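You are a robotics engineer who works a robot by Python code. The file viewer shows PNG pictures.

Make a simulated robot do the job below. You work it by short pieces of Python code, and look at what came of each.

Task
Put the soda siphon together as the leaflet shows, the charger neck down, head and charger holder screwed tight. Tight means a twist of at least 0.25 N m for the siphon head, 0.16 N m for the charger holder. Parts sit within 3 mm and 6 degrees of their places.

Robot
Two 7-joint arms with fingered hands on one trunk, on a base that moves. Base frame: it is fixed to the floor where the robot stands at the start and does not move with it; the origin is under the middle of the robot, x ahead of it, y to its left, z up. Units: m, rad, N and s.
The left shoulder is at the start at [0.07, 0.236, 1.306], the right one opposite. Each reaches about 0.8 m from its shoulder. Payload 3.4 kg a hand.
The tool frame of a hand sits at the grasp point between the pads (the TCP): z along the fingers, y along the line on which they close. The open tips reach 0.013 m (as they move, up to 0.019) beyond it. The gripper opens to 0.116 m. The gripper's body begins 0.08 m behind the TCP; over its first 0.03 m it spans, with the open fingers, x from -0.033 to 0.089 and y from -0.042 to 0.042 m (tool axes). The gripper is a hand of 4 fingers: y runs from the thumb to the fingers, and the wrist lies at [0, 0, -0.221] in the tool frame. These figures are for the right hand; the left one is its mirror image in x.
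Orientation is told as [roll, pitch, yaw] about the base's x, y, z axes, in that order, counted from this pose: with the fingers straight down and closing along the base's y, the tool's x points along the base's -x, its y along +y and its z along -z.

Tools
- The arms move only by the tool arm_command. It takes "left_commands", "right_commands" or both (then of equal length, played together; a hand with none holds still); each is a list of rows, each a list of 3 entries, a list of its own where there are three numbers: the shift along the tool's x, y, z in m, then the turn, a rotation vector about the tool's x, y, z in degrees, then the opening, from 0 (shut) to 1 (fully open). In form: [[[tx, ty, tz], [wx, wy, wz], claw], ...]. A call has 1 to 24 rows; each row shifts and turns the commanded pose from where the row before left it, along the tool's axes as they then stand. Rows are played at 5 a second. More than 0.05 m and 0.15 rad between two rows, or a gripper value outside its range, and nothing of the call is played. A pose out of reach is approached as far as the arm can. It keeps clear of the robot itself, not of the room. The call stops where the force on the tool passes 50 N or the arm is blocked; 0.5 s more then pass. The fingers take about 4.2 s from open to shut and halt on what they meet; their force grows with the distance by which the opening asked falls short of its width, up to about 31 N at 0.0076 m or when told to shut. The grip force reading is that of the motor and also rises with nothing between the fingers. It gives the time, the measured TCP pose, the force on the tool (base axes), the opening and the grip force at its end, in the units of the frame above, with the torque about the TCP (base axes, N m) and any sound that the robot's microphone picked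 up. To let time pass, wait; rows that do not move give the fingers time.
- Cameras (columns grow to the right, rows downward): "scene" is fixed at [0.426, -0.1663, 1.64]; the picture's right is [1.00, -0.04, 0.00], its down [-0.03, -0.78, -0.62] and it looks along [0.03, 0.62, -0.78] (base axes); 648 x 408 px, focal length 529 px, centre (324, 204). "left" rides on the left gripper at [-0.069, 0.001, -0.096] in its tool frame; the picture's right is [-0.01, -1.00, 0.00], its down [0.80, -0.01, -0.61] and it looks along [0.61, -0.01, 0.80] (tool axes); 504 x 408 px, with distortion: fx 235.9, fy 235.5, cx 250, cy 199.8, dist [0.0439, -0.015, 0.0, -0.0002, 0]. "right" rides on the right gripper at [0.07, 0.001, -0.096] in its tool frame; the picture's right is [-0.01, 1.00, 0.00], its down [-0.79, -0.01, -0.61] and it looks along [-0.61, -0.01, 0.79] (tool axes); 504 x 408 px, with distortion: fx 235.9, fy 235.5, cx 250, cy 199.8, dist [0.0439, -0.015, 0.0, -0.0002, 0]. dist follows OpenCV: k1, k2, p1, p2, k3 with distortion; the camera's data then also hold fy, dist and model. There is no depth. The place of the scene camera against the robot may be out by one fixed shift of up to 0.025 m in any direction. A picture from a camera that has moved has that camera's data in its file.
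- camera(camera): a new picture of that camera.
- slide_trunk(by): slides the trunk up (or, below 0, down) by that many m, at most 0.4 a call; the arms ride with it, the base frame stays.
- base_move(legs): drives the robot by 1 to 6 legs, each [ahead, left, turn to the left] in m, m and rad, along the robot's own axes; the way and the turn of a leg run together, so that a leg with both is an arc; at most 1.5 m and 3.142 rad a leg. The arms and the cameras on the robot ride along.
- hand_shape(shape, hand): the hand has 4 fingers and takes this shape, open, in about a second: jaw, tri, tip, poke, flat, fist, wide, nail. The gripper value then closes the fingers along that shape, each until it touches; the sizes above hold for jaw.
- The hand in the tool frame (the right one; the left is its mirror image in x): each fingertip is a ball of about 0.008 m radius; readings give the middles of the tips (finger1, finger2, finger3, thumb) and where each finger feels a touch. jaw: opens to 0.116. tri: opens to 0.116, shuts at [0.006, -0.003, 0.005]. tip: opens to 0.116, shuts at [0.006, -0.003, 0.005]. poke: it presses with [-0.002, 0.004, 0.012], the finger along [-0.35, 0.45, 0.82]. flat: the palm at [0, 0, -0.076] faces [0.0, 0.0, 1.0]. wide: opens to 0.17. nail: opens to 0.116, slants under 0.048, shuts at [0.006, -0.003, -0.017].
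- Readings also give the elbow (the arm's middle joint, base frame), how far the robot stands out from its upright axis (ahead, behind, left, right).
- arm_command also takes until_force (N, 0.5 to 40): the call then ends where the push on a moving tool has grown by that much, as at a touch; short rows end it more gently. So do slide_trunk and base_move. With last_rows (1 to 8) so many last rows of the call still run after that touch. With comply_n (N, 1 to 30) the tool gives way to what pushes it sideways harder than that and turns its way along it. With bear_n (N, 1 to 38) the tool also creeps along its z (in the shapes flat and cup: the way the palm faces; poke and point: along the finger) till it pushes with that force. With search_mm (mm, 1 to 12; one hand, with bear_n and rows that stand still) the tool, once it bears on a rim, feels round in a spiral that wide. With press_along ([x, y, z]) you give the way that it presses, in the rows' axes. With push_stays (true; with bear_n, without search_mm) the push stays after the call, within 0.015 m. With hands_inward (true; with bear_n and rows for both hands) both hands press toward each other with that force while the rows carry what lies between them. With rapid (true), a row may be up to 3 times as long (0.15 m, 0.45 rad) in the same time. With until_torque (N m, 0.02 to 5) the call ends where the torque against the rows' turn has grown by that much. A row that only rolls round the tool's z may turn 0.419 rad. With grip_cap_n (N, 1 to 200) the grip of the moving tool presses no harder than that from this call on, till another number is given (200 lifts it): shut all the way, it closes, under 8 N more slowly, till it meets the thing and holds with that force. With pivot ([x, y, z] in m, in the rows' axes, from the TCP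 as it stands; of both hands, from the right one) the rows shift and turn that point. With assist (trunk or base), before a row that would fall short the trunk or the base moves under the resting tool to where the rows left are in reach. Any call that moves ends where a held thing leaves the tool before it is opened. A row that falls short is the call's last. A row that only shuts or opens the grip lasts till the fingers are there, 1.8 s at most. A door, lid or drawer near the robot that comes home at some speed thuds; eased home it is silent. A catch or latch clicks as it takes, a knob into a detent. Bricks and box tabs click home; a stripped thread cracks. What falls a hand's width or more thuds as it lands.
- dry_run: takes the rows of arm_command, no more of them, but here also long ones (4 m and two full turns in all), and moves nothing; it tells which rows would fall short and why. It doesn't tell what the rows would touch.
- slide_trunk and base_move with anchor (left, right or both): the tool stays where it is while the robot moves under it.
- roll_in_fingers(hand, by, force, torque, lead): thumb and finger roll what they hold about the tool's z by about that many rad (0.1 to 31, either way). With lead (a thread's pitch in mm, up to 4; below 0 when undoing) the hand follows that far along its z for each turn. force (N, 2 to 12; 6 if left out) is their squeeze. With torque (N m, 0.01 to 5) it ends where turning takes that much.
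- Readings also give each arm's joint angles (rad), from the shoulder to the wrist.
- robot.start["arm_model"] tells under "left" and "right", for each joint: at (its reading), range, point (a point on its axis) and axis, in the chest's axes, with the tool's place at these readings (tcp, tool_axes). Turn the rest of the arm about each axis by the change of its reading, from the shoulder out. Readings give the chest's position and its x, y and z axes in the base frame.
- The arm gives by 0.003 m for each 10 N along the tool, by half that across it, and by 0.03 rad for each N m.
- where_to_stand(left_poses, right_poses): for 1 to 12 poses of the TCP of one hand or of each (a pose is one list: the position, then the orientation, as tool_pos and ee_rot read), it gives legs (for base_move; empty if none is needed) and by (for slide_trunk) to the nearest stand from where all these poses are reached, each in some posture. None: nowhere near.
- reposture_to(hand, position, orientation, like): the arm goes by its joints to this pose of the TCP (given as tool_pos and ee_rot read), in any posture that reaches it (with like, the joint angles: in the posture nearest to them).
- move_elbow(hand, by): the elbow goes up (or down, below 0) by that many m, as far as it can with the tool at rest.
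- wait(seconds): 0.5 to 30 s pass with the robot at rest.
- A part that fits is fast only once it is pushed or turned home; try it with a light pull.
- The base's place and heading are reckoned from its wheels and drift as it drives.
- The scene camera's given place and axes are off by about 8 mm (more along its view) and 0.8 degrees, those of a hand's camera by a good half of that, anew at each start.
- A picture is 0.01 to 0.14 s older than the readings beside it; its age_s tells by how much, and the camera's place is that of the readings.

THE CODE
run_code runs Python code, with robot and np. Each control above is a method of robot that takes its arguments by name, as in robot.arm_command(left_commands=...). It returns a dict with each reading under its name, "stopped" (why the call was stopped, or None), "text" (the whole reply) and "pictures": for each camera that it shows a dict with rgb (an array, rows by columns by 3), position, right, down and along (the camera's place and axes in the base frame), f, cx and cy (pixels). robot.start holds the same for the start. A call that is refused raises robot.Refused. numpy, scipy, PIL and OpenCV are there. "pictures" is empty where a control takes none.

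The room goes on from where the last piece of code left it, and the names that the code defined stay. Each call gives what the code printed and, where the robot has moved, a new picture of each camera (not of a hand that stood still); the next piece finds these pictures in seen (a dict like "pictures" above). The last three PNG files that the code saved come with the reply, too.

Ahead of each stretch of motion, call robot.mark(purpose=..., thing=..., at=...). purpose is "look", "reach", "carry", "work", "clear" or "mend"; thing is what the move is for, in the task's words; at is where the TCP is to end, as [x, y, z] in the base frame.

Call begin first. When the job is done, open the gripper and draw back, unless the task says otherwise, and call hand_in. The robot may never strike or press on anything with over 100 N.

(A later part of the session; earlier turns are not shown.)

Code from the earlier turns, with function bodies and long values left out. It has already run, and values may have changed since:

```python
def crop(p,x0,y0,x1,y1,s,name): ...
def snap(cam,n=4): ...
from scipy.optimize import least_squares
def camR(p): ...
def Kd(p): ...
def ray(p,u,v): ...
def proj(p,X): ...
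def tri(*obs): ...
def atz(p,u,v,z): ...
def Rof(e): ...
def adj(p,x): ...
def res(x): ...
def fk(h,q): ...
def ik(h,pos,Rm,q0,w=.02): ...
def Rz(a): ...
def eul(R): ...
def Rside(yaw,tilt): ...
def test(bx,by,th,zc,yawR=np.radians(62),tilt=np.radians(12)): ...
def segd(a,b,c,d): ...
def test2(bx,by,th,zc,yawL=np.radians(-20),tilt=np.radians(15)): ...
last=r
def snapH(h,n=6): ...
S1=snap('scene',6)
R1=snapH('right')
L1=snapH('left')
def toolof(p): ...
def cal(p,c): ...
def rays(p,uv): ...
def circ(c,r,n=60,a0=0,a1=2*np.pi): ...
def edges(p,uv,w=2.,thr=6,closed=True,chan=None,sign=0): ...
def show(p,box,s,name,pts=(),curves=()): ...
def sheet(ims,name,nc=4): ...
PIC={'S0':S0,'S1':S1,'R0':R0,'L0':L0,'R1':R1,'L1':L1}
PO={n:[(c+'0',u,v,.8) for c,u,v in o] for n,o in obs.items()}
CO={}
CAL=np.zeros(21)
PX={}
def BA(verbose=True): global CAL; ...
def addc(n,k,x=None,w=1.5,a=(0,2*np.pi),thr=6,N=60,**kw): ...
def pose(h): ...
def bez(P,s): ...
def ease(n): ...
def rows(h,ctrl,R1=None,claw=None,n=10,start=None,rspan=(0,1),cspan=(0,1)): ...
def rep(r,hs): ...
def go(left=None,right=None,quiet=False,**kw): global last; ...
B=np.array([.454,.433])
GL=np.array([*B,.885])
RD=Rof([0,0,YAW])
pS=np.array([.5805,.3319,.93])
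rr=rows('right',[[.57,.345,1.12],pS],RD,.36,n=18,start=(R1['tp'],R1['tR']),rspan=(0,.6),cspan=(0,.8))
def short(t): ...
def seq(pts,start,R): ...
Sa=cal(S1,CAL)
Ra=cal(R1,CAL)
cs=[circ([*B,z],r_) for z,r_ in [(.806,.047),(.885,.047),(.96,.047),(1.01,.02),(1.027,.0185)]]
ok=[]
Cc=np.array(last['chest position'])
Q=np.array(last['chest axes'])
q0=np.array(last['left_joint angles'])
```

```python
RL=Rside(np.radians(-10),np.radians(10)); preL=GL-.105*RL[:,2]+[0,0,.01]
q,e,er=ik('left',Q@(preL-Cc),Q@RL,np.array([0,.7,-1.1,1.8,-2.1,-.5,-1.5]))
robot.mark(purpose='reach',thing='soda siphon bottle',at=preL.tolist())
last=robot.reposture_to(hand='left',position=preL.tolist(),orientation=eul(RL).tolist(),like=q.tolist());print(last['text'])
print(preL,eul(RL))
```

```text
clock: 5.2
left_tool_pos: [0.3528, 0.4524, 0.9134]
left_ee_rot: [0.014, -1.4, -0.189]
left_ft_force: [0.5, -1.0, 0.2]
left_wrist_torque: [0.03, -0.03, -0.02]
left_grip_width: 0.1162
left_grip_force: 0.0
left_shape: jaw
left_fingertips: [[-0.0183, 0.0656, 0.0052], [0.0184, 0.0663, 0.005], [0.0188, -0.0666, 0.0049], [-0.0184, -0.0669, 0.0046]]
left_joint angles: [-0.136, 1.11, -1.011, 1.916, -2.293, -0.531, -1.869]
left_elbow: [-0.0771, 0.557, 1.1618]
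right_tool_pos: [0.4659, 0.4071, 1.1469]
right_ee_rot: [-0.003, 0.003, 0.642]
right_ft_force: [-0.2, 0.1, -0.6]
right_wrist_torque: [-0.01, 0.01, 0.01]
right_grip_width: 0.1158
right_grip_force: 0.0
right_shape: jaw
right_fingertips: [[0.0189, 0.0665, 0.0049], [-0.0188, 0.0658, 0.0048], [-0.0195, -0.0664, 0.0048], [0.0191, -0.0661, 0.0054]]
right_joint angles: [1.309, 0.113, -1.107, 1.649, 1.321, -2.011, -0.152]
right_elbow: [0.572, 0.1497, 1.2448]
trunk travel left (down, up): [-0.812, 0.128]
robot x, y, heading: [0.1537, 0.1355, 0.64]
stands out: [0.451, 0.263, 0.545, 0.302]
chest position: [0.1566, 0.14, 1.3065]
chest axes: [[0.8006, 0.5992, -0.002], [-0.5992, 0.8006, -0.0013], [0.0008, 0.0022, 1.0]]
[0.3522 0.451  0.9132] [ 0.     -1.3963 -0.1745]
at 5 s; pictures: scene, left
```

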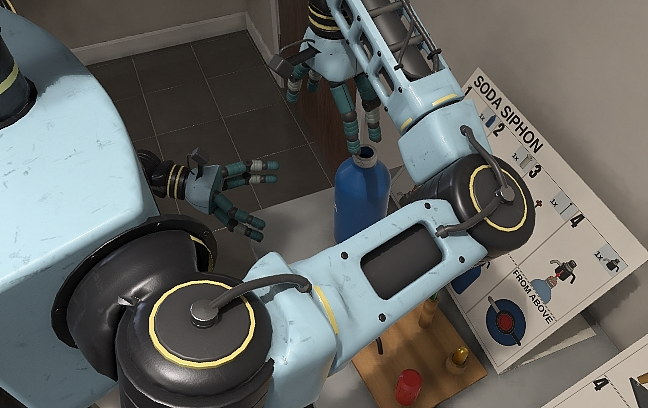

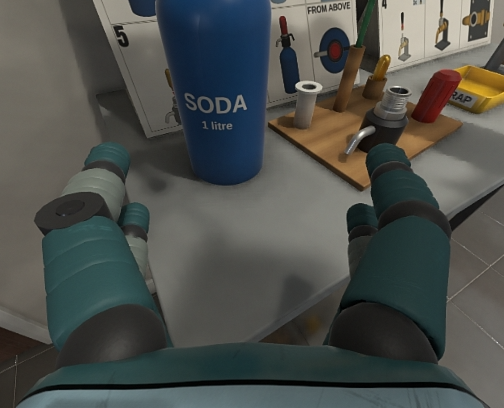

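```python
def snapH(h,n=5):
    p=snap(h,n); p['hand']=h; p['tp'],p['tR']=toolof(p); p['tips']=np.array(last[h+'_fingertips']); return p
def look(k,cams='SRL'):
    for c in cams: PIC[c+str(k)]=snap('scene',5) if c=='S' else snapH({'R':'right','L':'left'}[c])
    for c in cams:
        if c!='S': print(c,k,'tool',PIC[c+str(k)]['tp'],eul(PIC[c+str(k)]['tR']))
look(2)
d=np.abs(PIC['R2']['rgb'].astype(int)-R1['rgb']).astype(np.uint8);d2=np.abs(PIC['S2']['rgb'].astype(int)-S1['rgb']).astype(np.uint8)
sheet([PIC['R2']['rgb'],np.clip(d*3.,0,255).astype(np.uint8),PIC['S2']['rgb'],np.clip(d2*3.,0,255).astype(np.uint8)],'a.png',2)
crop(PIC['L2'],260,0,480,200,6,'b.png');crop(PIC['R2'],170,50,340,220,6,'c.png')
```

```text
R 2 tool [0.4666 0.4075 1.1472] [-0.0022  0.0038  0.6417]
L 2 tool [0.3525 0.4535 0.9128] [ 0.0119 -1.3964 -0.1827]
at 5 s; pictures: a.png, b.png, c.png
```

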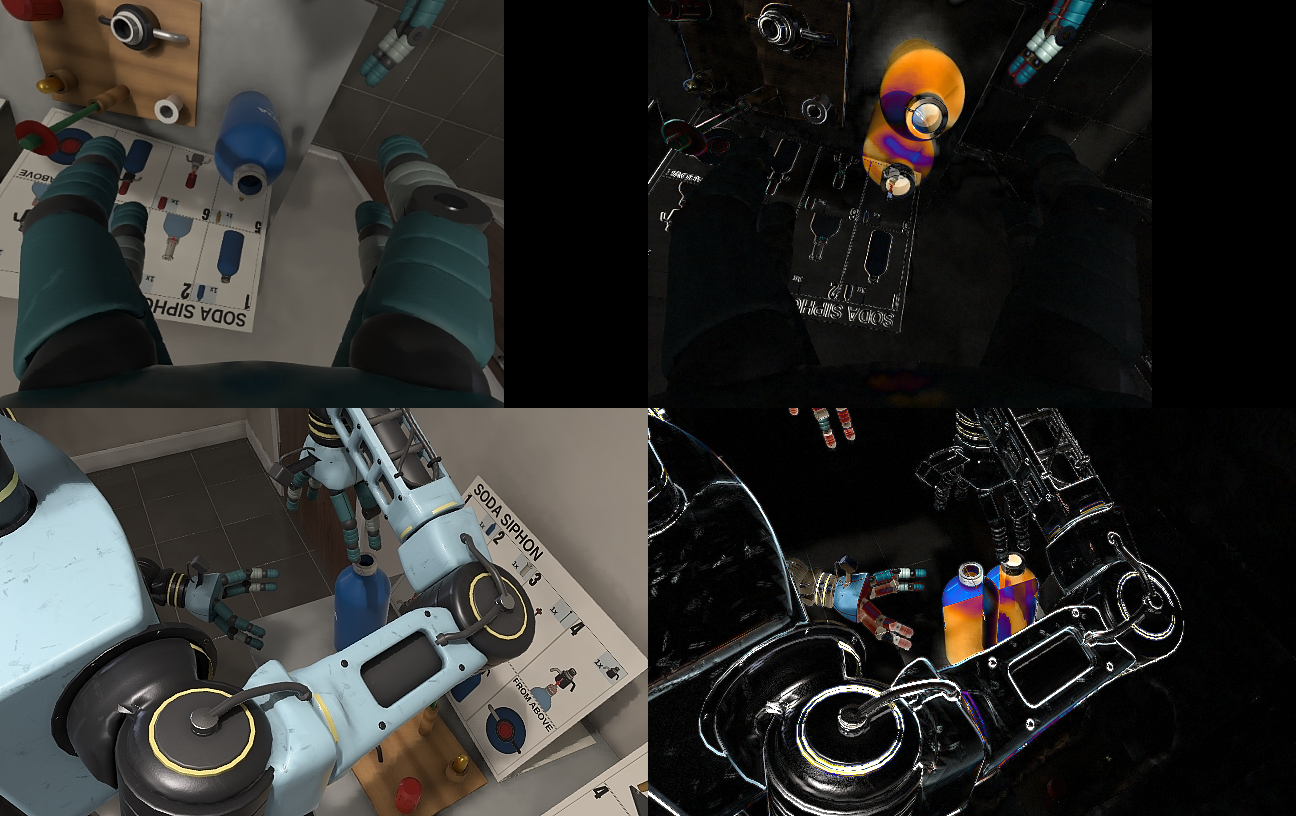

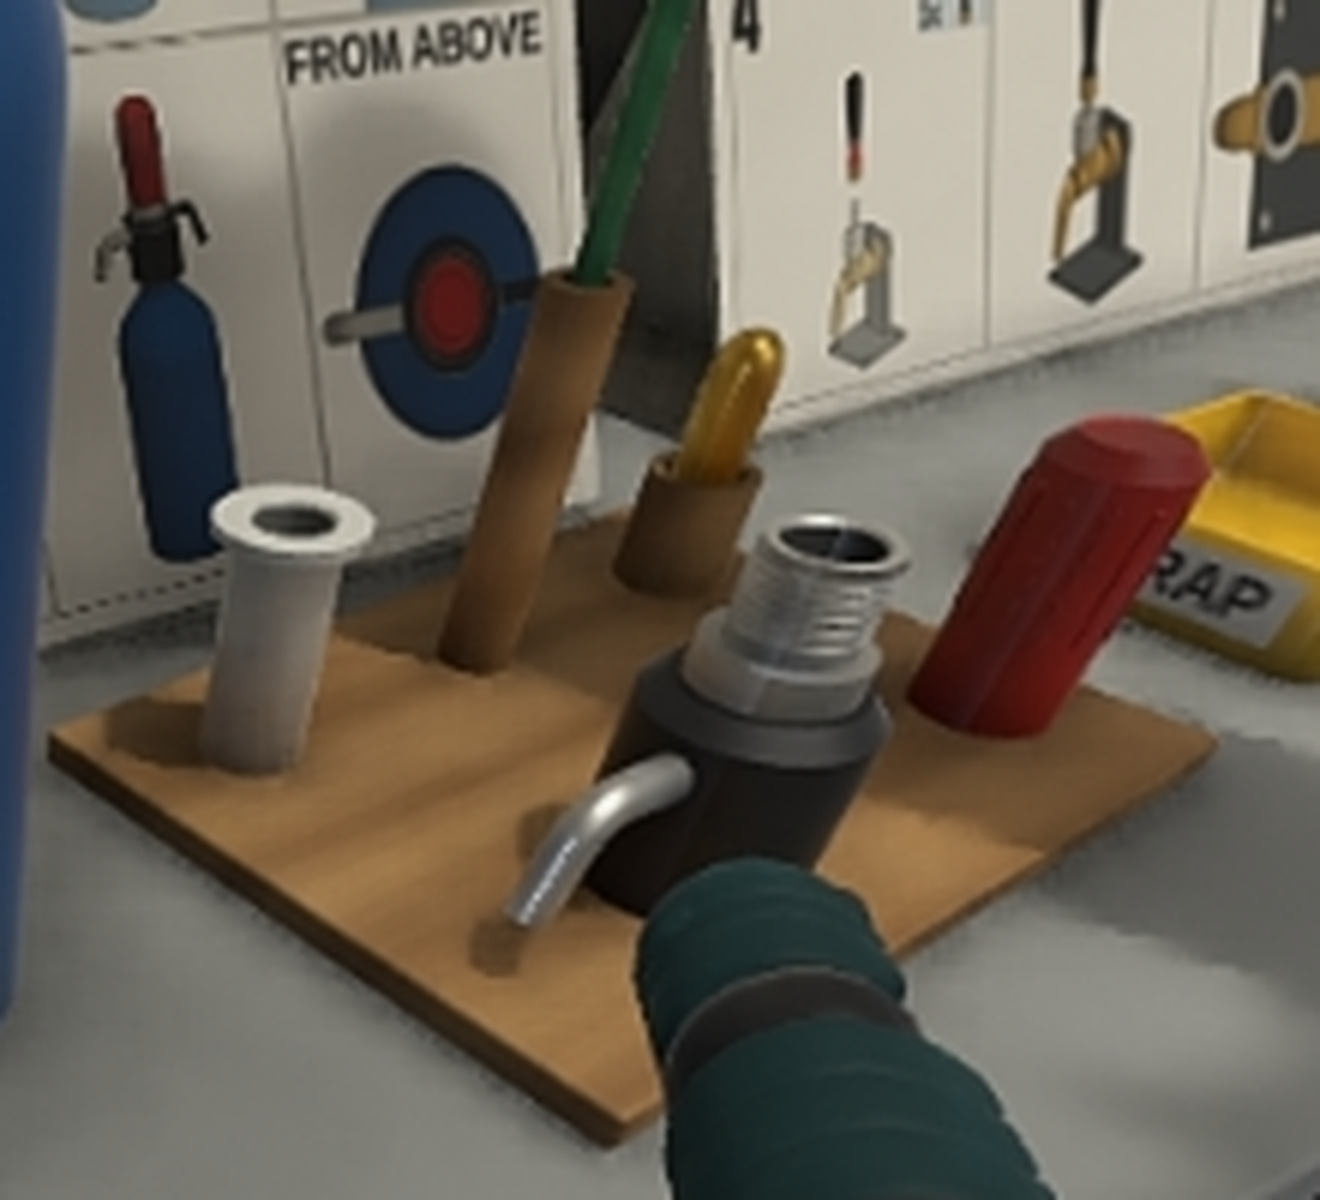

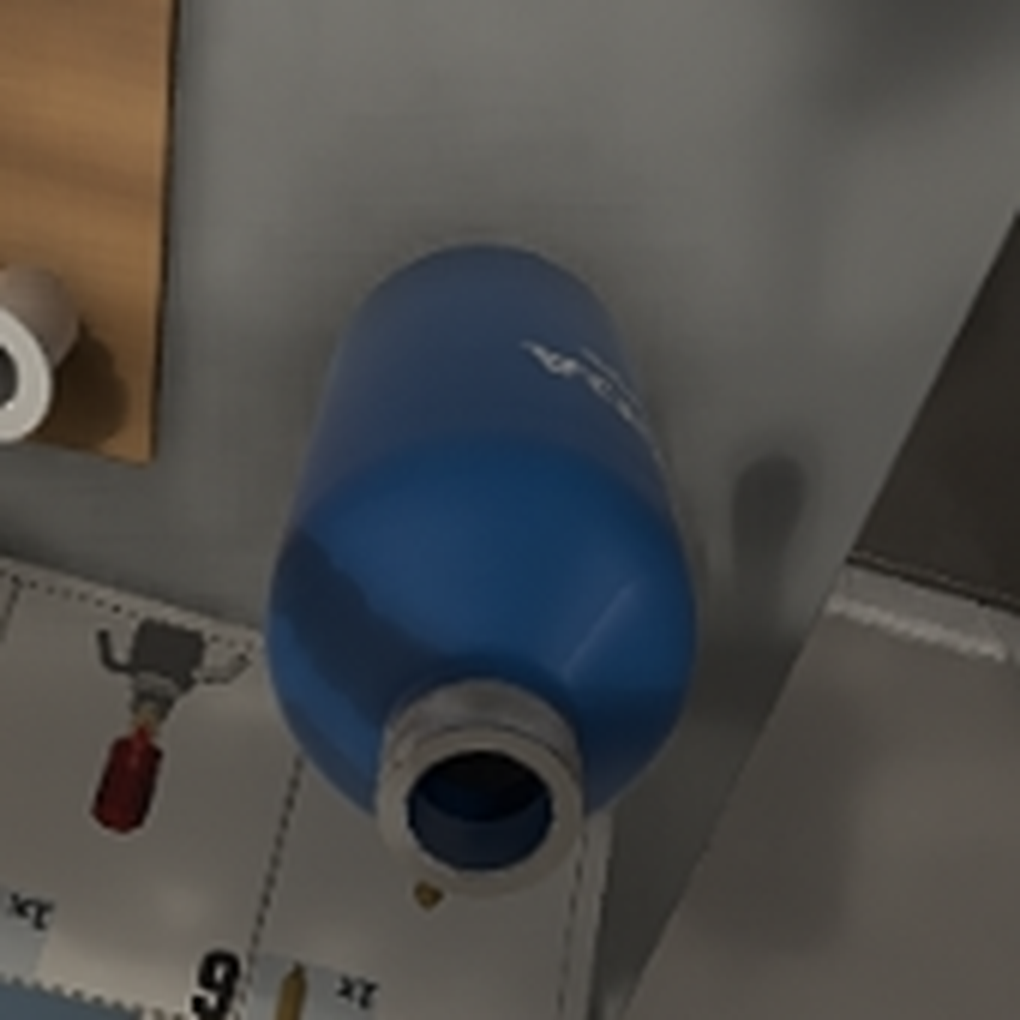

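```python
p=atz(cal(PIC['R2'],CAL),170+480/6,50+810/6,1.026);print(p)
ims=[addc('neck2','R2',[*p,.0135])]
for n in ['slv_out','slv_in','hd_in']: ims.append(addc(n,'R2'))
PO['c1'].append(('L2',260+622/6,1124/6,.7));PO['charger'].append(('L2',260+752/6,358/6,1))
PO['c2']=[('L2',260+49/6,737/6,.7),('R2',170+148/6,50+464/6,.7),('R1',1168/6,762/6,.7)]
PO['standtop'].append(('L2',260+590/6,279/6,1))
PO['c4']=[('L2',260+1217/6,738/6,.7),('R0',260+94/4.5,50+438/4.5,.7)]
PO['slv']=[('L2',260+295/6,520/6,.6),('R1',996/6,667/6,.6),('S0',340+422/7,240+190/7,.6)]
PO['hd']=[('L2',260+835/6,544/6,.7),('S0',340+186/7,240+477/7,.7),('R1',728/6,170/6,1)]
PO.pop('stand');PO.pop('leaf2')
BA()
cs=[circ([*CO['neck2']['x'][:2],z],r_) for z,r_ in [(.808,.048),(.885,.0485),(.955,.0485),(1.01,.02),(1.027,.0185)]]
La=cal(PIC['L2'],CAL);Ra=cal(PIC['R2'],CAL);Sa=cal(PIC['S2'],CAL)
sheet([show(La,(140,0,300,200),4,None,curves=[proj(La,c) for c in cs[:3]]),show(Ra,(200,80,300,205),6.4,None,curves=[proj(Ra,c) for c in cs]),show(Sa,(230,130,400,260),4,None,curves=[proj(Sa,c) for c in cs],pts=[proj(Sa,La['tips']@La['tR'].T+La['tp'])])],'a.png',2)
```

```text
[0.5282 0.4539 1.026 ]
neck2 R2 [0.5287 0.4542 1.026  0.0135] 60 0.14
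slv_out R2 [0.5801 0.3324 0.8716 0.0179] 60 0.11
slv_in R2 [0.58   0.3322 0.871  0.0096] 60 0.12
hd_in R2 [0.514  0.251  0.8863 0.01  ] 60 0.12
cost 15.872572048984903 
 [[-0.0015  0.0257 -0.0097  0.0096 -0.0067 -0.0069]
 [-0.0016  0.0004  0.001   0.003  -0.0028 -0.0051]
 [-0.0041  0.0002 -0.0018  0.0007  0.0019  0.0035]] [ 0.0014 -0.001  -0.0038] 
sd right [0.0013 0.0017 0.0014 0.0034 0.004  0.004 ]
c1 [0.4412 0.3031 0.8092] [0.5 0.2 0.3 0.1]
c3 [0.7035 0.1646 0.8135] [0.6 0.6 0.5]
holder [0.5698 0.1395 0.871 ] [0.2 0.2]
charger [0.6536 0.1788 0.869 ] [0.4 0.3 0.4 0.6]
lever [0.5376 0.2029 0.8219] [0.4 0.4]
leaf [0.7224 0.1641 0.8098] [0.9 0.4 0.1]
tcorner [0.2964 0.5078 0.7982] [0.3 0.1 0.2]
risertop [0.617  0.2546 1.0279] [0.1 0.1]
standtop [0.6178 0.2549 0.9011] [0.1 0.2 0.2]
c2 [0.6031 0.3797 0.8083] [0.3 0.1 0.2]
c4 [0.5455 0.0889 0.8099] [0.1 0.1]
slv [0.581  0.3318 0.8688] [0.2 0.1 0.5]
hd [0.5151 0.2503 0.884 ] [0.2 0.2 0.5]
O neckin [0.4544 0.4333 1.0239 0.0138] [('S0', -0.34, 0.19), ('L0', 0.29, 0.23), ('R1', -0.12, 0.15)]
O neckout [0.4541 0.4333 1.0267 0.0186] [('L0', -0.01, 0.12), ('R1', 0.02, 0.19)]
O slv_out [0.5814 0.3322 0.8692 0.018 ] [('S0', 0.01, 0.18), ('R1', 0.01, 0.18), ('R2', -0.02, 0.17)]
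O slv_in [0.5813 0.332  0.8686 0.0096] [('S0', -0.08, 0.15), ('R1', 0.04, 0.19), ('R2', 0.05, 0.18)]
O disc [0.6171 0.2553 1.0128 0.0183] [('S0', 0.16, 0.31), ('R1', -0.16, 0.2)]
O hd_in [0.5149 0.2503 0.8841 0.0098] [('S0', -0.21, 0.12), ('R1', 0.09, 0.19), ('R2', 0.13, 0.19)]
O neck2 [ 2.1608  1.6442 -1.9824  0.1999] [('R2', 0.0, 0.14)]
at 5 s; pictures: a.png
```

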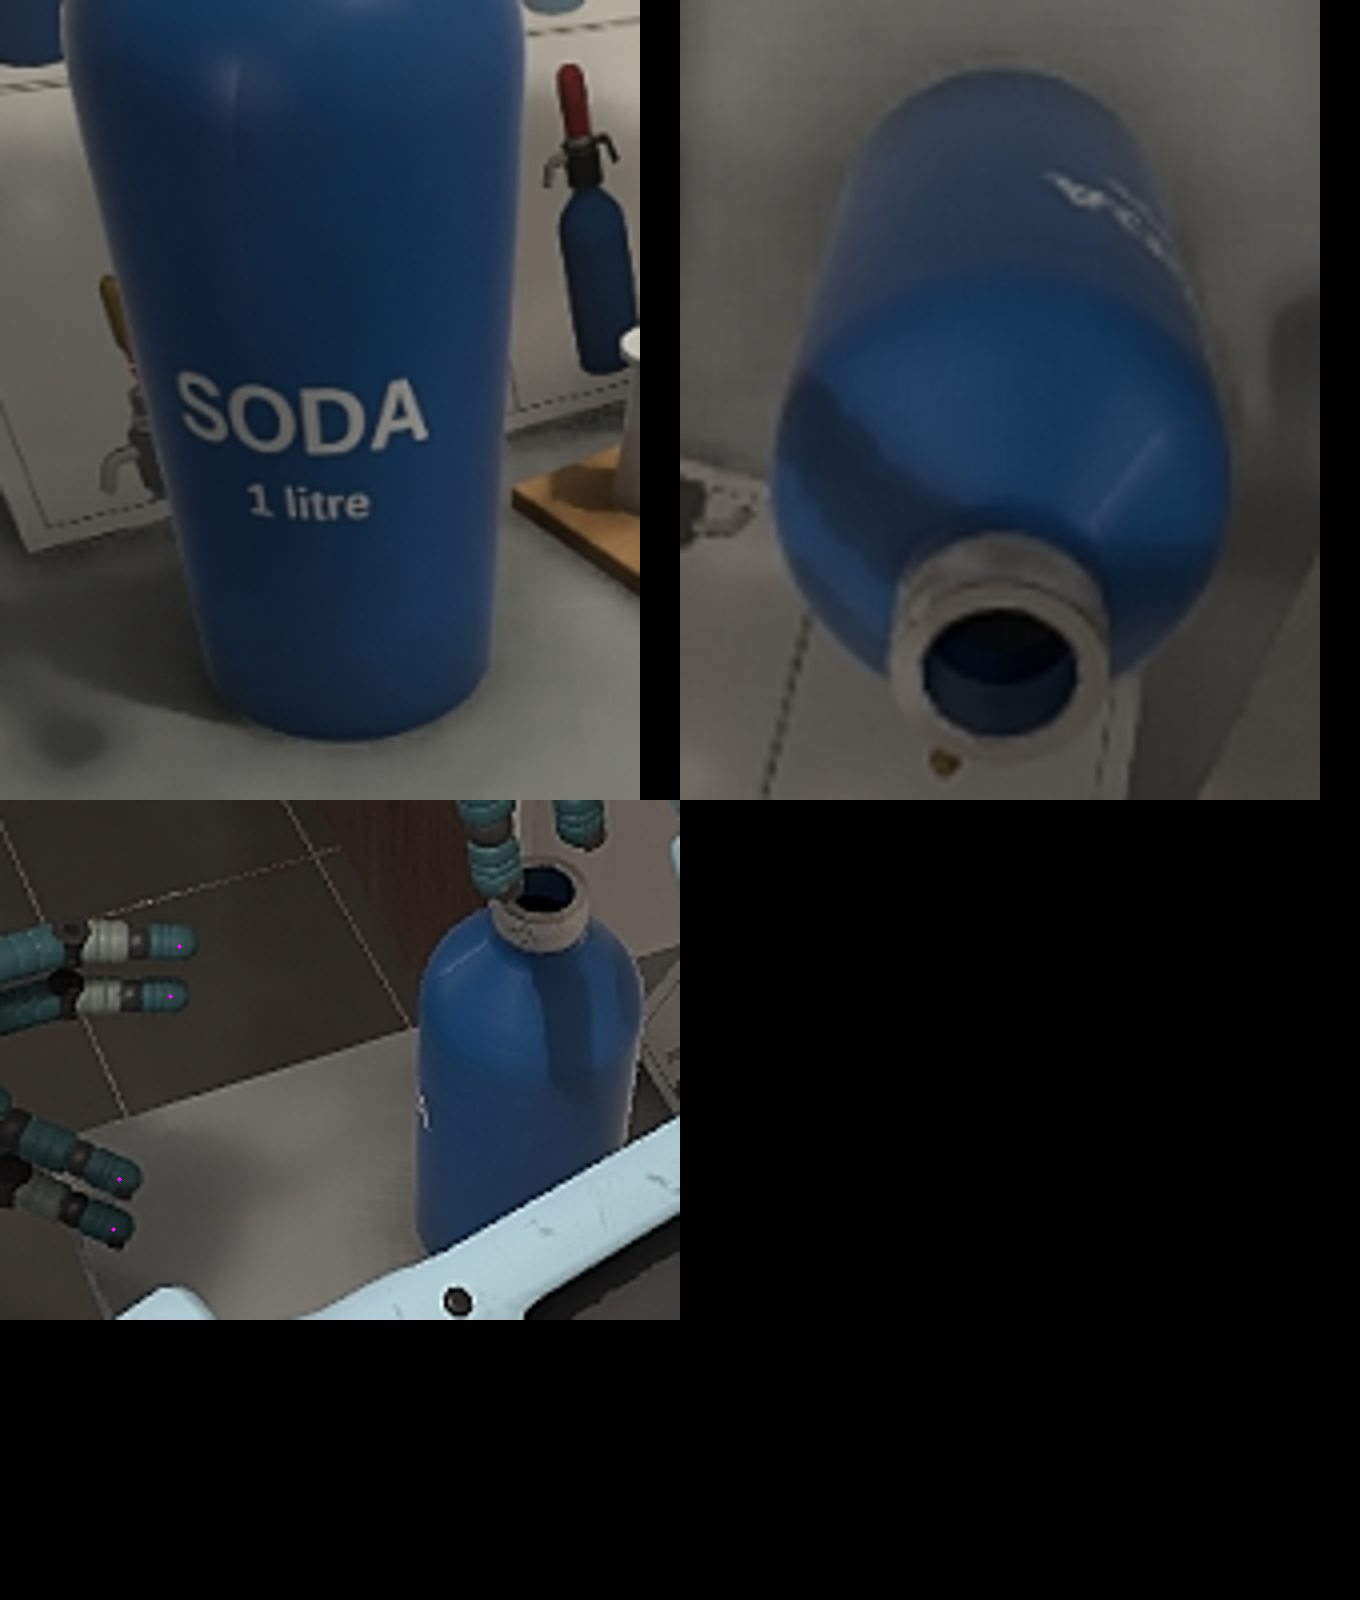

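```python
CO.pop('neck2')
def fitc(k,x,**kw):
    im=addc('_',k,x,**kw);uv=CO.pop('_')['obs'][0][1];p=cal(PIC[k],CAL);d=rays(p,uv);o=p['position'];X=o+d*((x[2]-o[2])/d[:,2])[:,None]
    s=least_squares(lambda q:np.linalg.norm(X[:,:2]-q[:2],axis=1)-q[2],[x[0],x[1],x[3]],x_scale=.001,gtol=1e-14);return np.array([s.x[0],s.x[1],x[2],s.x[2]]),im
B2,_=fitc('R2',[.5295,.455,1.024,.0137])
cs=[circ([*B2[:2],z],r_) for z,r_ in [(.804,.048),(.885,.0485),(.955,.0485)]]
show(La,(140,0,300,200),4,'a.png',curves=[proj(La,c) for c in cs])
G2=np.array([*B2[:2],.885])+.006*RL[:,2]
lr=rows('left',[G2-.15*RL[:,2],G2-.10*RL[:,2],G2],RL,n=14)
print(short(robot.dry_run(left_commands=lr)['text']))
```

```text
_ R2 [0.5297 0.455  1.024  0.0135] 60 0.14
['every row is in reach']
at 5 s; pictures: scene, a.png
```

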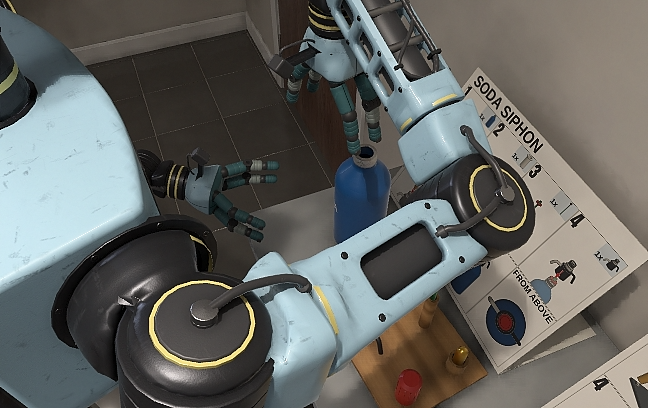

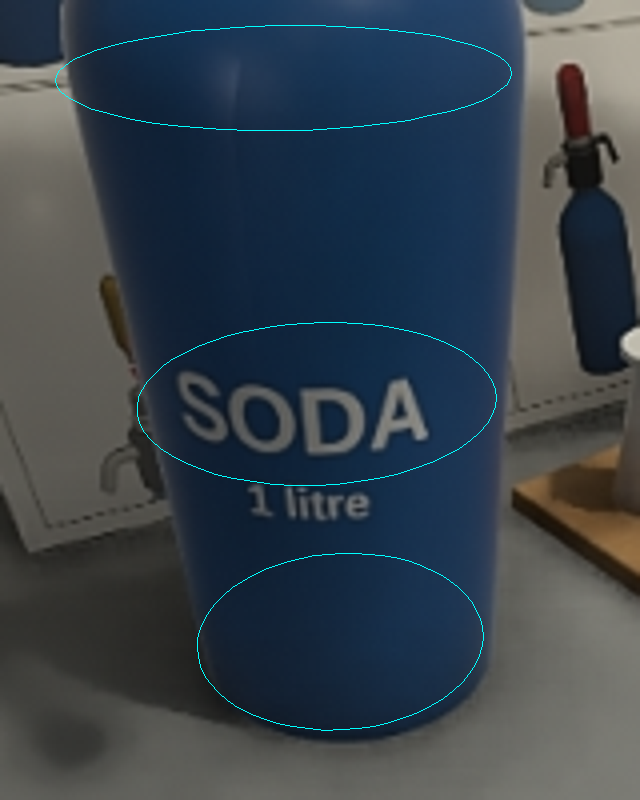

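```python
B2=np.array([.528,.453]);G2=np.array([*B2,.885])+.006*RL[:,2]
lr=rows('left',[G2-.15*RL[:,2],G2-.10*RL[:,2],G2],RL,n=14)
robot.mark(purpose='mend',thing='soda siphon bottle',at=G2.tolist())
go(lr);print(G2)
```

```text
clock: 9.1
left_tool_pos: [0.5343, 0.4504, 0.8834]
left_ee_rot: [-0.005, -1.392, -0.171]
left_ft_force: [0.6, -0.3, -0.5]
left_wrist_torque: [-0.03, -0.05, -0.03]
left_grip_width: 0.1162
left_grip_force: 0.0
left_shape: jaw
left_fingertips: [[-0.0183, 0.0656, 0.0052], [0.0184, 0.0663, 0.005], [0.0188, -0.0666, 0.0049], [-0.0184, -0.0669, 0.0046]]
left_joint angles: [0.321, 0.6, -1.143, 1.447, -2.398, -0.293, -1.696]
left_elbow: [0.0579, 0.5273, 1.0816]
left joints allow a turn about the tool's z of: [1.571, -5.061]
chest position: [0.1569, 0.1401, 1.3064]
[0.5338 0.452  0.884 ]
at 9 s; pictures: scene, left
```

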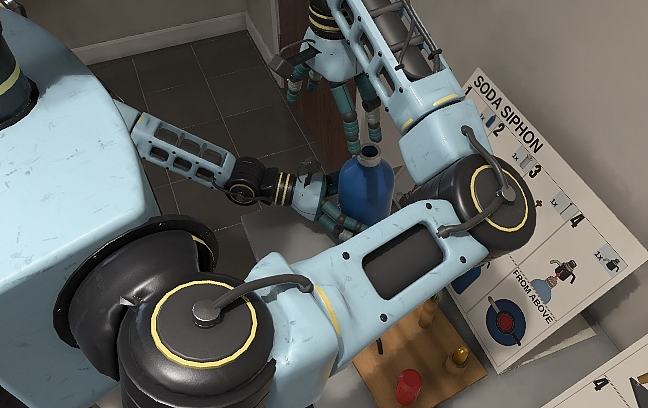

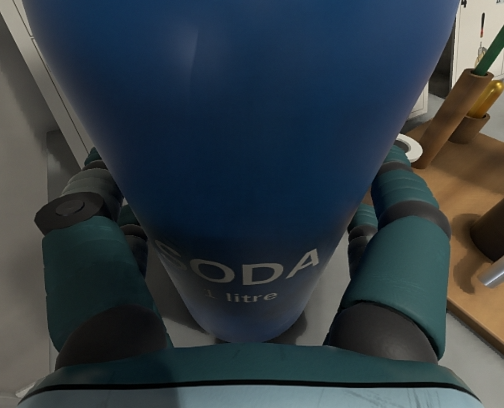

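```python
look(3)
sheet([show(PIC['R2'],(190,60,320,220),5,None),show(PIC['R3'],(190,60,320,220),5,None),show(PIC['S2'],(290,130,420,260),5,None),show(PIC['S3'],(290,130,420,260),5,None)],'a.png',2)
```

```text
R 3 tool [0.4669 0.4071 1.1473] [-0.0018  0.0038  0.6416]
L 3 tool [0.5342 0.452  0.8847] [-0.0079 -1.3935 -0.1674]
at 9 s; pictures: a.png
```

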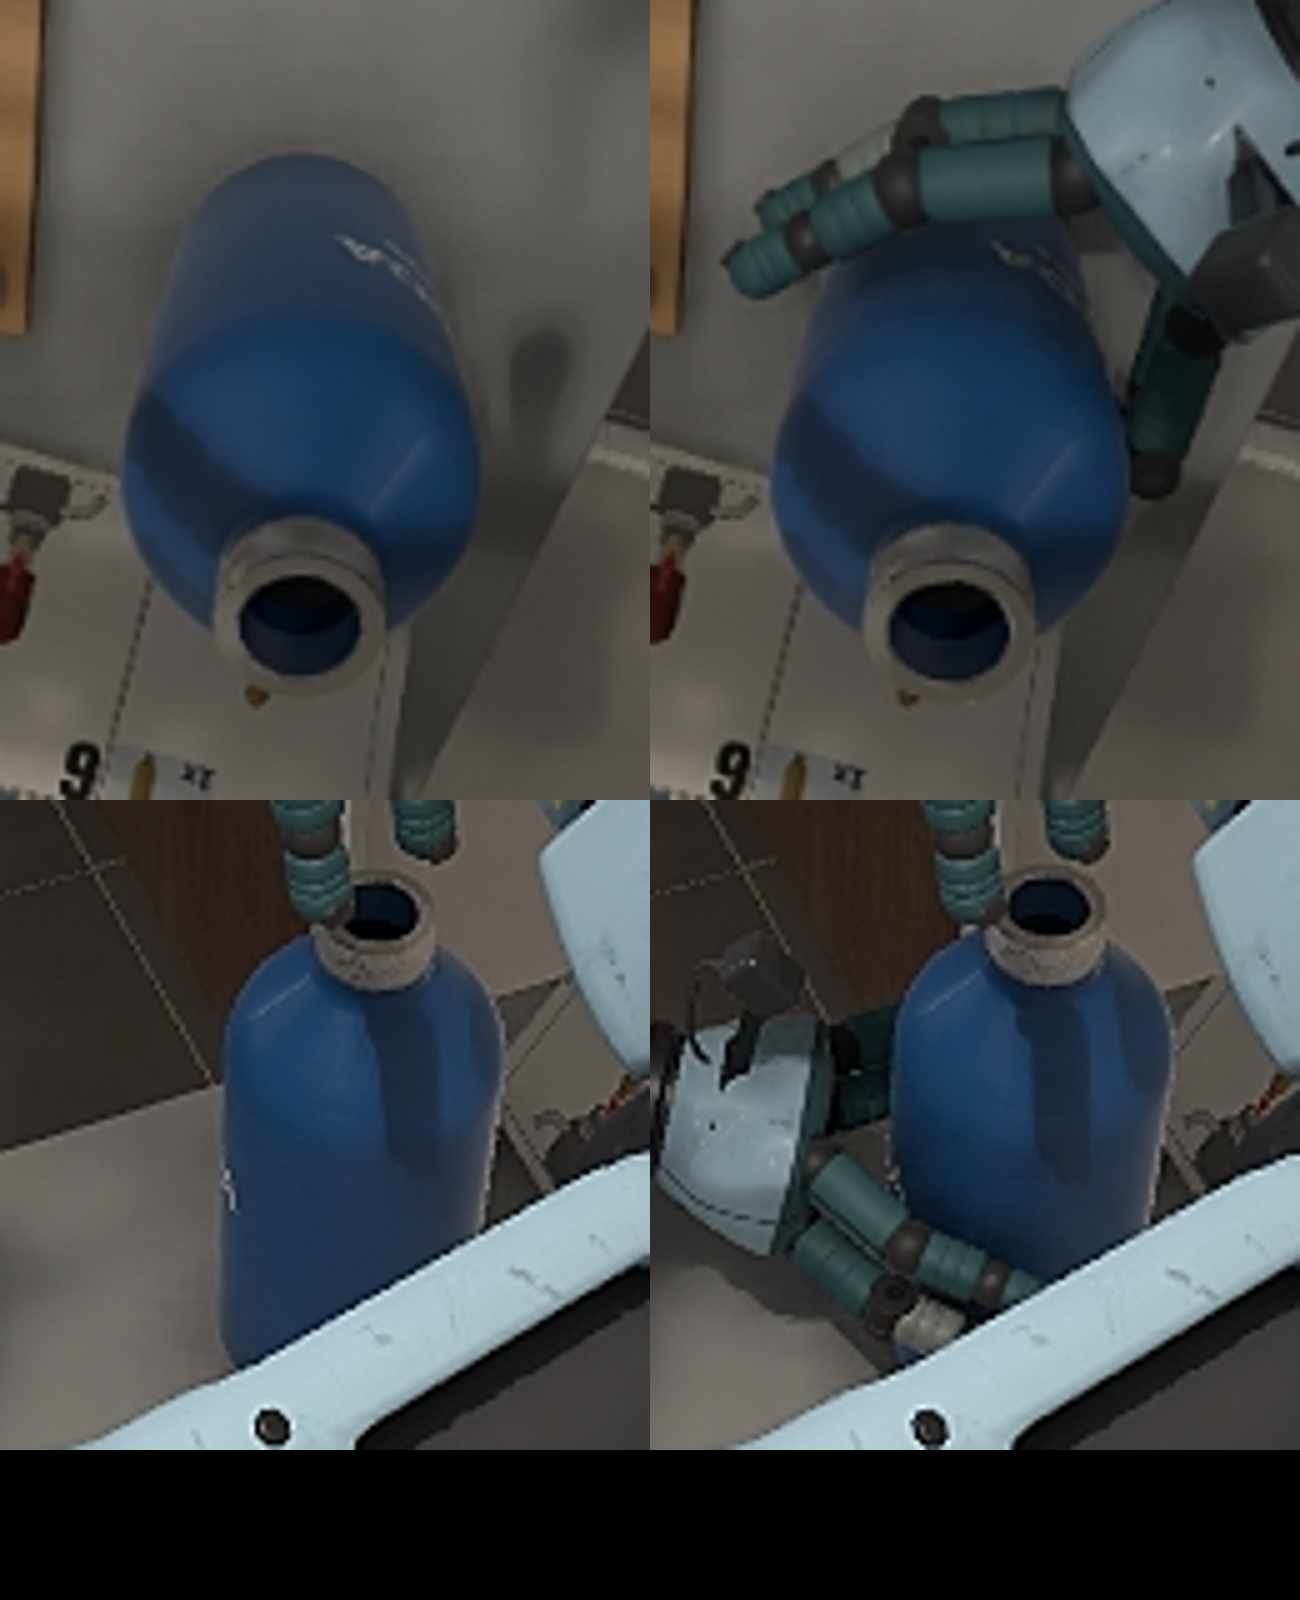

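```python
a,_=fitc('R3',[.531,.456,1.024,.0137]);b,_=fitc('S3',[*atz(cal(PIC['S3'],CAL),290+399/5,130+106/5,1.024),.0135])
L3=cal(PIC['L3'],CAL)
print(L3['tR'].T@(np.array([*a[:2],.885])-L3['tp']),L3['tR'].T@(np.array([*b[:2],.885])-L3['tp']))
cs=[circ([*a[:2],z],r_) for z,r_ in [(.804,.048),(.85,.0485),(.885,.0485),(.92,.0485),(.95,.0485)]]
show(L3,(0,0,504,408),2.4,'a.png',curves=[proj(L3,c) for c in cs],pts=[proj(L3,L3['tips']@L3['tR'].T+L3['tp'])])
```

```text
_ R3 [0.5314 0.4554 1.024  0.0136] 60 0.2
_ S3 [0.5309 0.4553 1.024  0.0131] 60 0.21
[ 0.0003  0.0028 -0.0034] [ 0.0004  0.0026 -0.0039]
at 9 s; pictures: a.png
```

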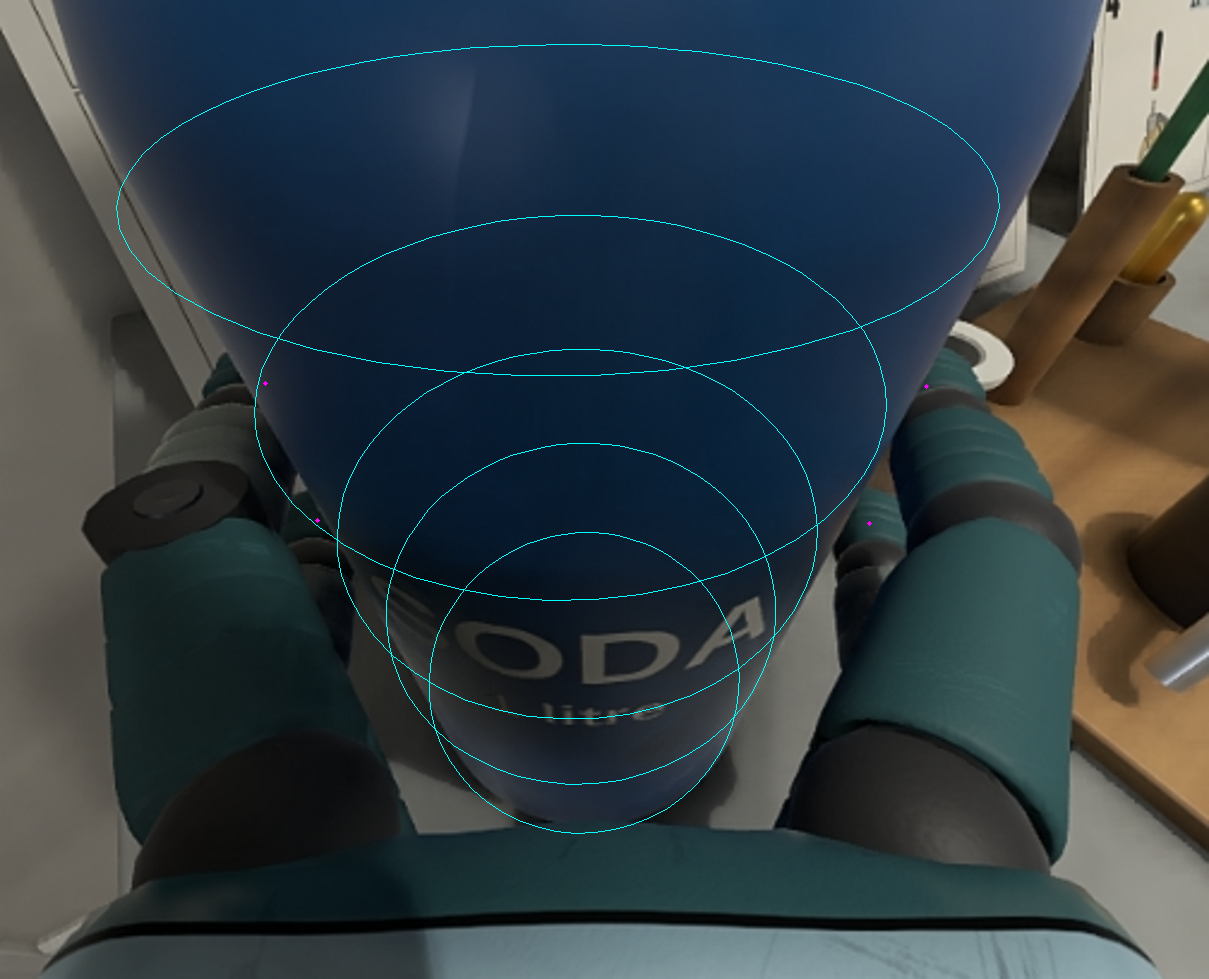

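```python
robot.mark(purpose='mend',thing='soda siphon bottle',at=[.537,.4525,.884])
go([[[0,.001,.003],[0,0,0],.96],[[0,0,0],[0,0,0],.7],[[0,0,0],[0,0,0],.7],[[0,0,0],[0,0,0],.7]],grip_cap_n=28)
look(4)
a,_=fitc('R4',[.531,.456,1.024,.0137],w=3);b,_=fitc('S4',[*a[:3],.0135])
```

```text
clock: 10.5
left_tool_pos: [0.5363, 0.4514, 0.8835]
left_ee_rot: [-0.005, -1.392, -0.171]
left_ft_force: [-0.5, -0.4, -0.7]
left_mean force: [-0.03, 0.6, -0.26]
left_wrist_torque: [0.04, -0.03, 0.01]
left_grip_width: 0.0927
left_grip_force: 28.3
left_shape: jaw
left_fingertips: [[-0.0192, 0.0528, 0.0059], [0.0184, 0.0527, 0.0058], [0.0187, -0.0512, 0.0058], [-0.0189, -0.0509, 0.0048]]
left_touch: [[-0.0193, 0.0493, -0.0083], [0.0191, 0.0491, -0.0019], [0.0187, -0.0474, -0.0042], [-0.0194, -0.0468, -0.0118]]
left_joint angles: [0.326, 0.592, -1.145, 1.436, -2.398, -0.293, -1.695]
left_elbow: [0.0612, 0.5262, 1.0837]
left joints allow a turn about the tool's z of: [1.571, -4.887]
chest position: [0.1569, 0.1402, 1.3064]
R 4 tool [0.4669 0.4071 1.1473] [-0.0019  0.0037  0.6417]
L 4 tool [0.5363 0.4523 0.8834] [-0.0089 -1.3914 -0.1643]
_ R4 [0.5313 0.4554 1.024  0.0136] 58 0.17
_ S4 [0.5305 0.4552 1.024  0.0131] 58 0.3
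at 11 s; pictures: scene, left
```

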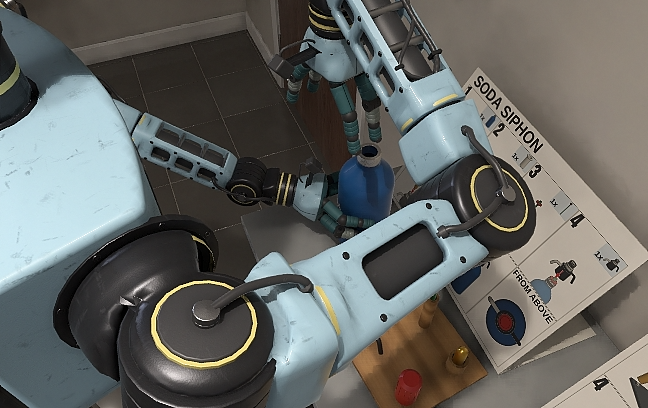

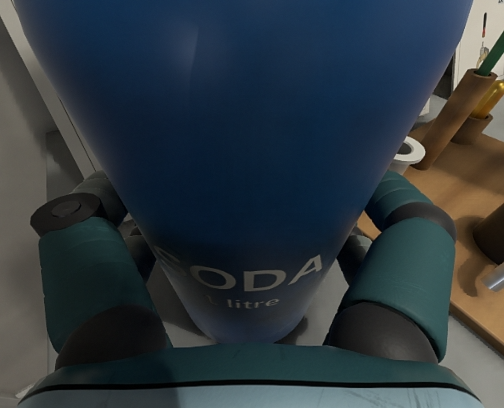

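```python
p,R=pose('left');d=np.array([-.077,-.022,-.0005])
lr=rows('left',[p+[0,0,.014],p+d+[0,0,.014],p+d],n=12)+[[[0,0,0],[0,0,0],.7]]*2
print(short(robot.dry_run(left_commands=lr)['text']))
robot.mark(purpose='mend',thing='soda siphon bottle',at=(p+d).tolist())
go(lr);look(5)
a,i1=fitc('R5',[.454,.433,1.024,.0137],w=3);b,i2=fitc('S5',[*a[:3],.0135])
```

```text
['every row is in reach']
clock: 13.4
left_tool_pos: [0.4589, 0.4293, 0.8819]
left_ee_rot: [-0.006, -1.392, -0.171]
left_ft_force: [0.8, 0.8, -5.7]
left_mean force: [0.09, 0.29, -5.41]
left_wrist_torque: [0.0, -0.02, -0.05]
left_grip_width: 0.0926
left_grip_force: 27.5
left_shape: jaw
left_fingertips: [[-0.0192, 0.0528, 0.0059], [0.0184, 0.0527, 0.0058], [0.0187, -0.0512, 0.0058], [-0.0182, -0.0511, 0.0043]]
left_touch: [[-0.0184, 0.0495, -0.0074], [0.0188, 0.0494, -0.0009], [0.0196, -0.0472, -0.0051], [-0.0187, -0.0476, -0.013]]
left_joint angles: [0.07, 0.745, -1.04, 1.665, -2.377, -0.332, -1.829]
left_elbow: [-0.0095, 0.5203, 1.0902]
left joints allow a turn about the tool's z of: [1.571, -5.061]
chest position: [0.157, 0.1406, 1.3064]
R 5 tool [0.467  0.4075 1.1472] [-0.002   0.004   0.6417]
L 5 tool [0.4595 0.4299 0.8832] [-0.0011 -1.3951 -0.1728]
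_ R5 [0.4531 0.4327 1.024  0.0136] 60 0.16
_ S5 [0.4529 0.4324 1.024  0.0131] 60 0.19
at 13 s; pictures: scene, left
```

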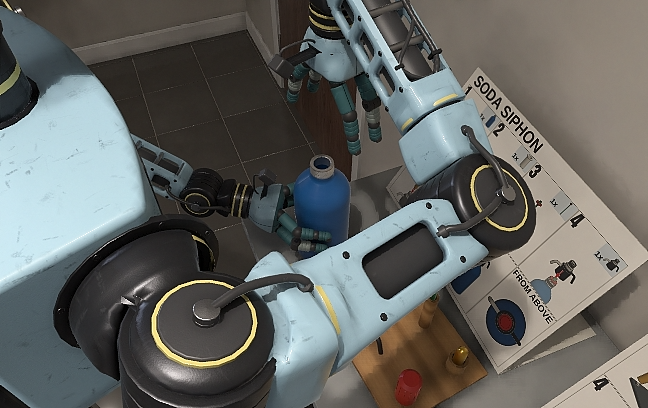

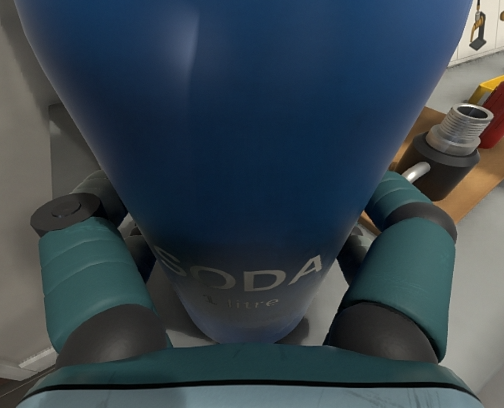

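```python
pS=np.array([.5813,.3321,.925])
rr=rows('right',[[.57,.345,1.12],pS],RD,.36,n=16,start=(PIC['R5']['tp'],PIC['R5']['tR']),rspan=(0,.6),cspan=(0,.8))+[[[0,0,0],[0,0,0],.36]]*2
p,R=pose('left');lr=rows('left',[p+[0,0,-.0012]],n=3)+[[[0,0,0],[0,0,0],.7]]*15
robot.mark(purpose='reach',thing='neck sleeve',at=pS.tolist())
go(lr,rr);look(6)
```

```text
clock: 17.8
left_tool_pos: [0.4587, 0.4289, 0.8817]
left_ee_rot: [-0.003, -1.392, -0.173]
left_ft_force: [0.0, 2.2, 2.8]
left_mean force: [-0.49, 2.31, 2.48]
left_wrist_torque: [0.02, 0.0, -0.01]
left_grip_width: 0.0922
left_grip_force: 27.8
left_shape: jaw
left_fingertips: [[-0.0192, 0.0528, 0.0059], [0.0184, 0.0527, 0.0058], [0.0187, -0.0512, 0.0058], [-0.0193, -0.0501, 0.005]]
left_touch: [[-0.0189, 0.0494, -0.008], [0.0189, 0.0496, -0.0007], [0.0186, -0.0464, -0.005], [-0.019, -0.0472, -0.012]]
left_joint angles: [0.072, 0.744, -1.04, 1.665, -2.377, -0.33, -1.829]
left_elbow: [-0.0053, 0.5211, 1.0897]
right_tool_pos: [0.5792, 0.3297, 0.9257]
right_ee_rot: [-0.003, 0.0, 0.44]
right_ft_force: [-0.5, 0.0, 0.1]
right_mean force: [0.06, -0.14, -0.34]
right_wrist_torque: [0.0, 0.03, 0.0]
right_grip_width: 0.0417
right_grip_force: 0.0
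right_shape: jaw
right_fingertips: [[0.019, 0.0288, 0.0047], [-0.0189, 0.0285, 0.0052], [-0.0186, -0.0293, 0.0047], [0.0191, -0.029, 0.0052]]
right_joint angles: [1.133, 0.553, -1.51, 1.641, 1.183, -1.428, -0.262]
right_elbow: [0.6022, 0.0286, 1.2006]
left joints allow a turn about the tool's z of: [1.571, -5.061]
right joints allow a turn about the tool's z of: [4.014, -2.793]
chest position: [0.1565, 0.1398, 1.3064]
R 6 tool [0.5805 0.3292 0.9261] [-0.0021  0.0015  0.44  ]
L 6 tool [0.4592 0.4296 0.883 ] [ 0.0013 -1.394  -0.1751]
at 18 s; pictures: scene, right
```

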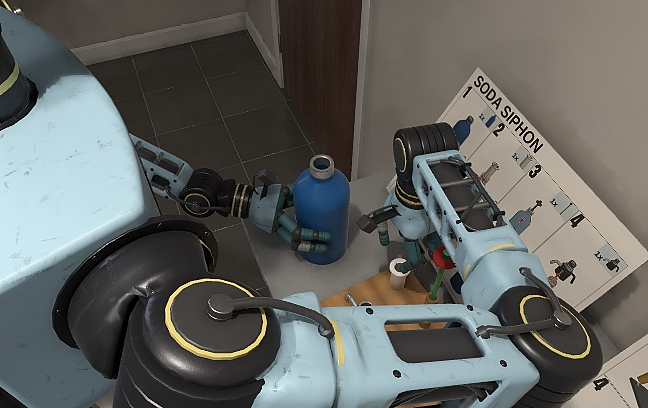

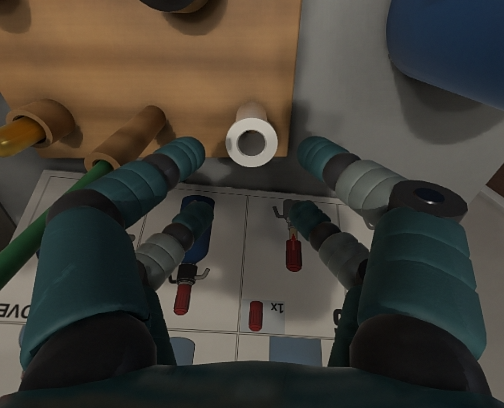

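```python
pp=last['pictures'].get('right')
if pp: print('mount',Rof(last['right_ee_rot']).T@(pp['position']-last['right_tool_pos']))
ims=[addc(n,'R6',w=3) for n in ['slv_out','slv_in']]
sheet(ims,'b.png')
R6=cal(PIC['R6'],CAL)
show(R6,(0,80,400,260),3.6,'a.png',pts=[proj(R6,[PX[k] for k in ['c2','leaf','standtop','c3']]),proj(R6,R6['tips']@R6['tR'].T+R6['tp'])])
```

```text
slv_out R6 [0.5801 0.3313 0.8692 0.0179] 59 0.19
slv_in R6 [0.5798 0.3312 0.8686 0.0095] 59 0.19
at 18 s; pictures: b.png, a.png
```

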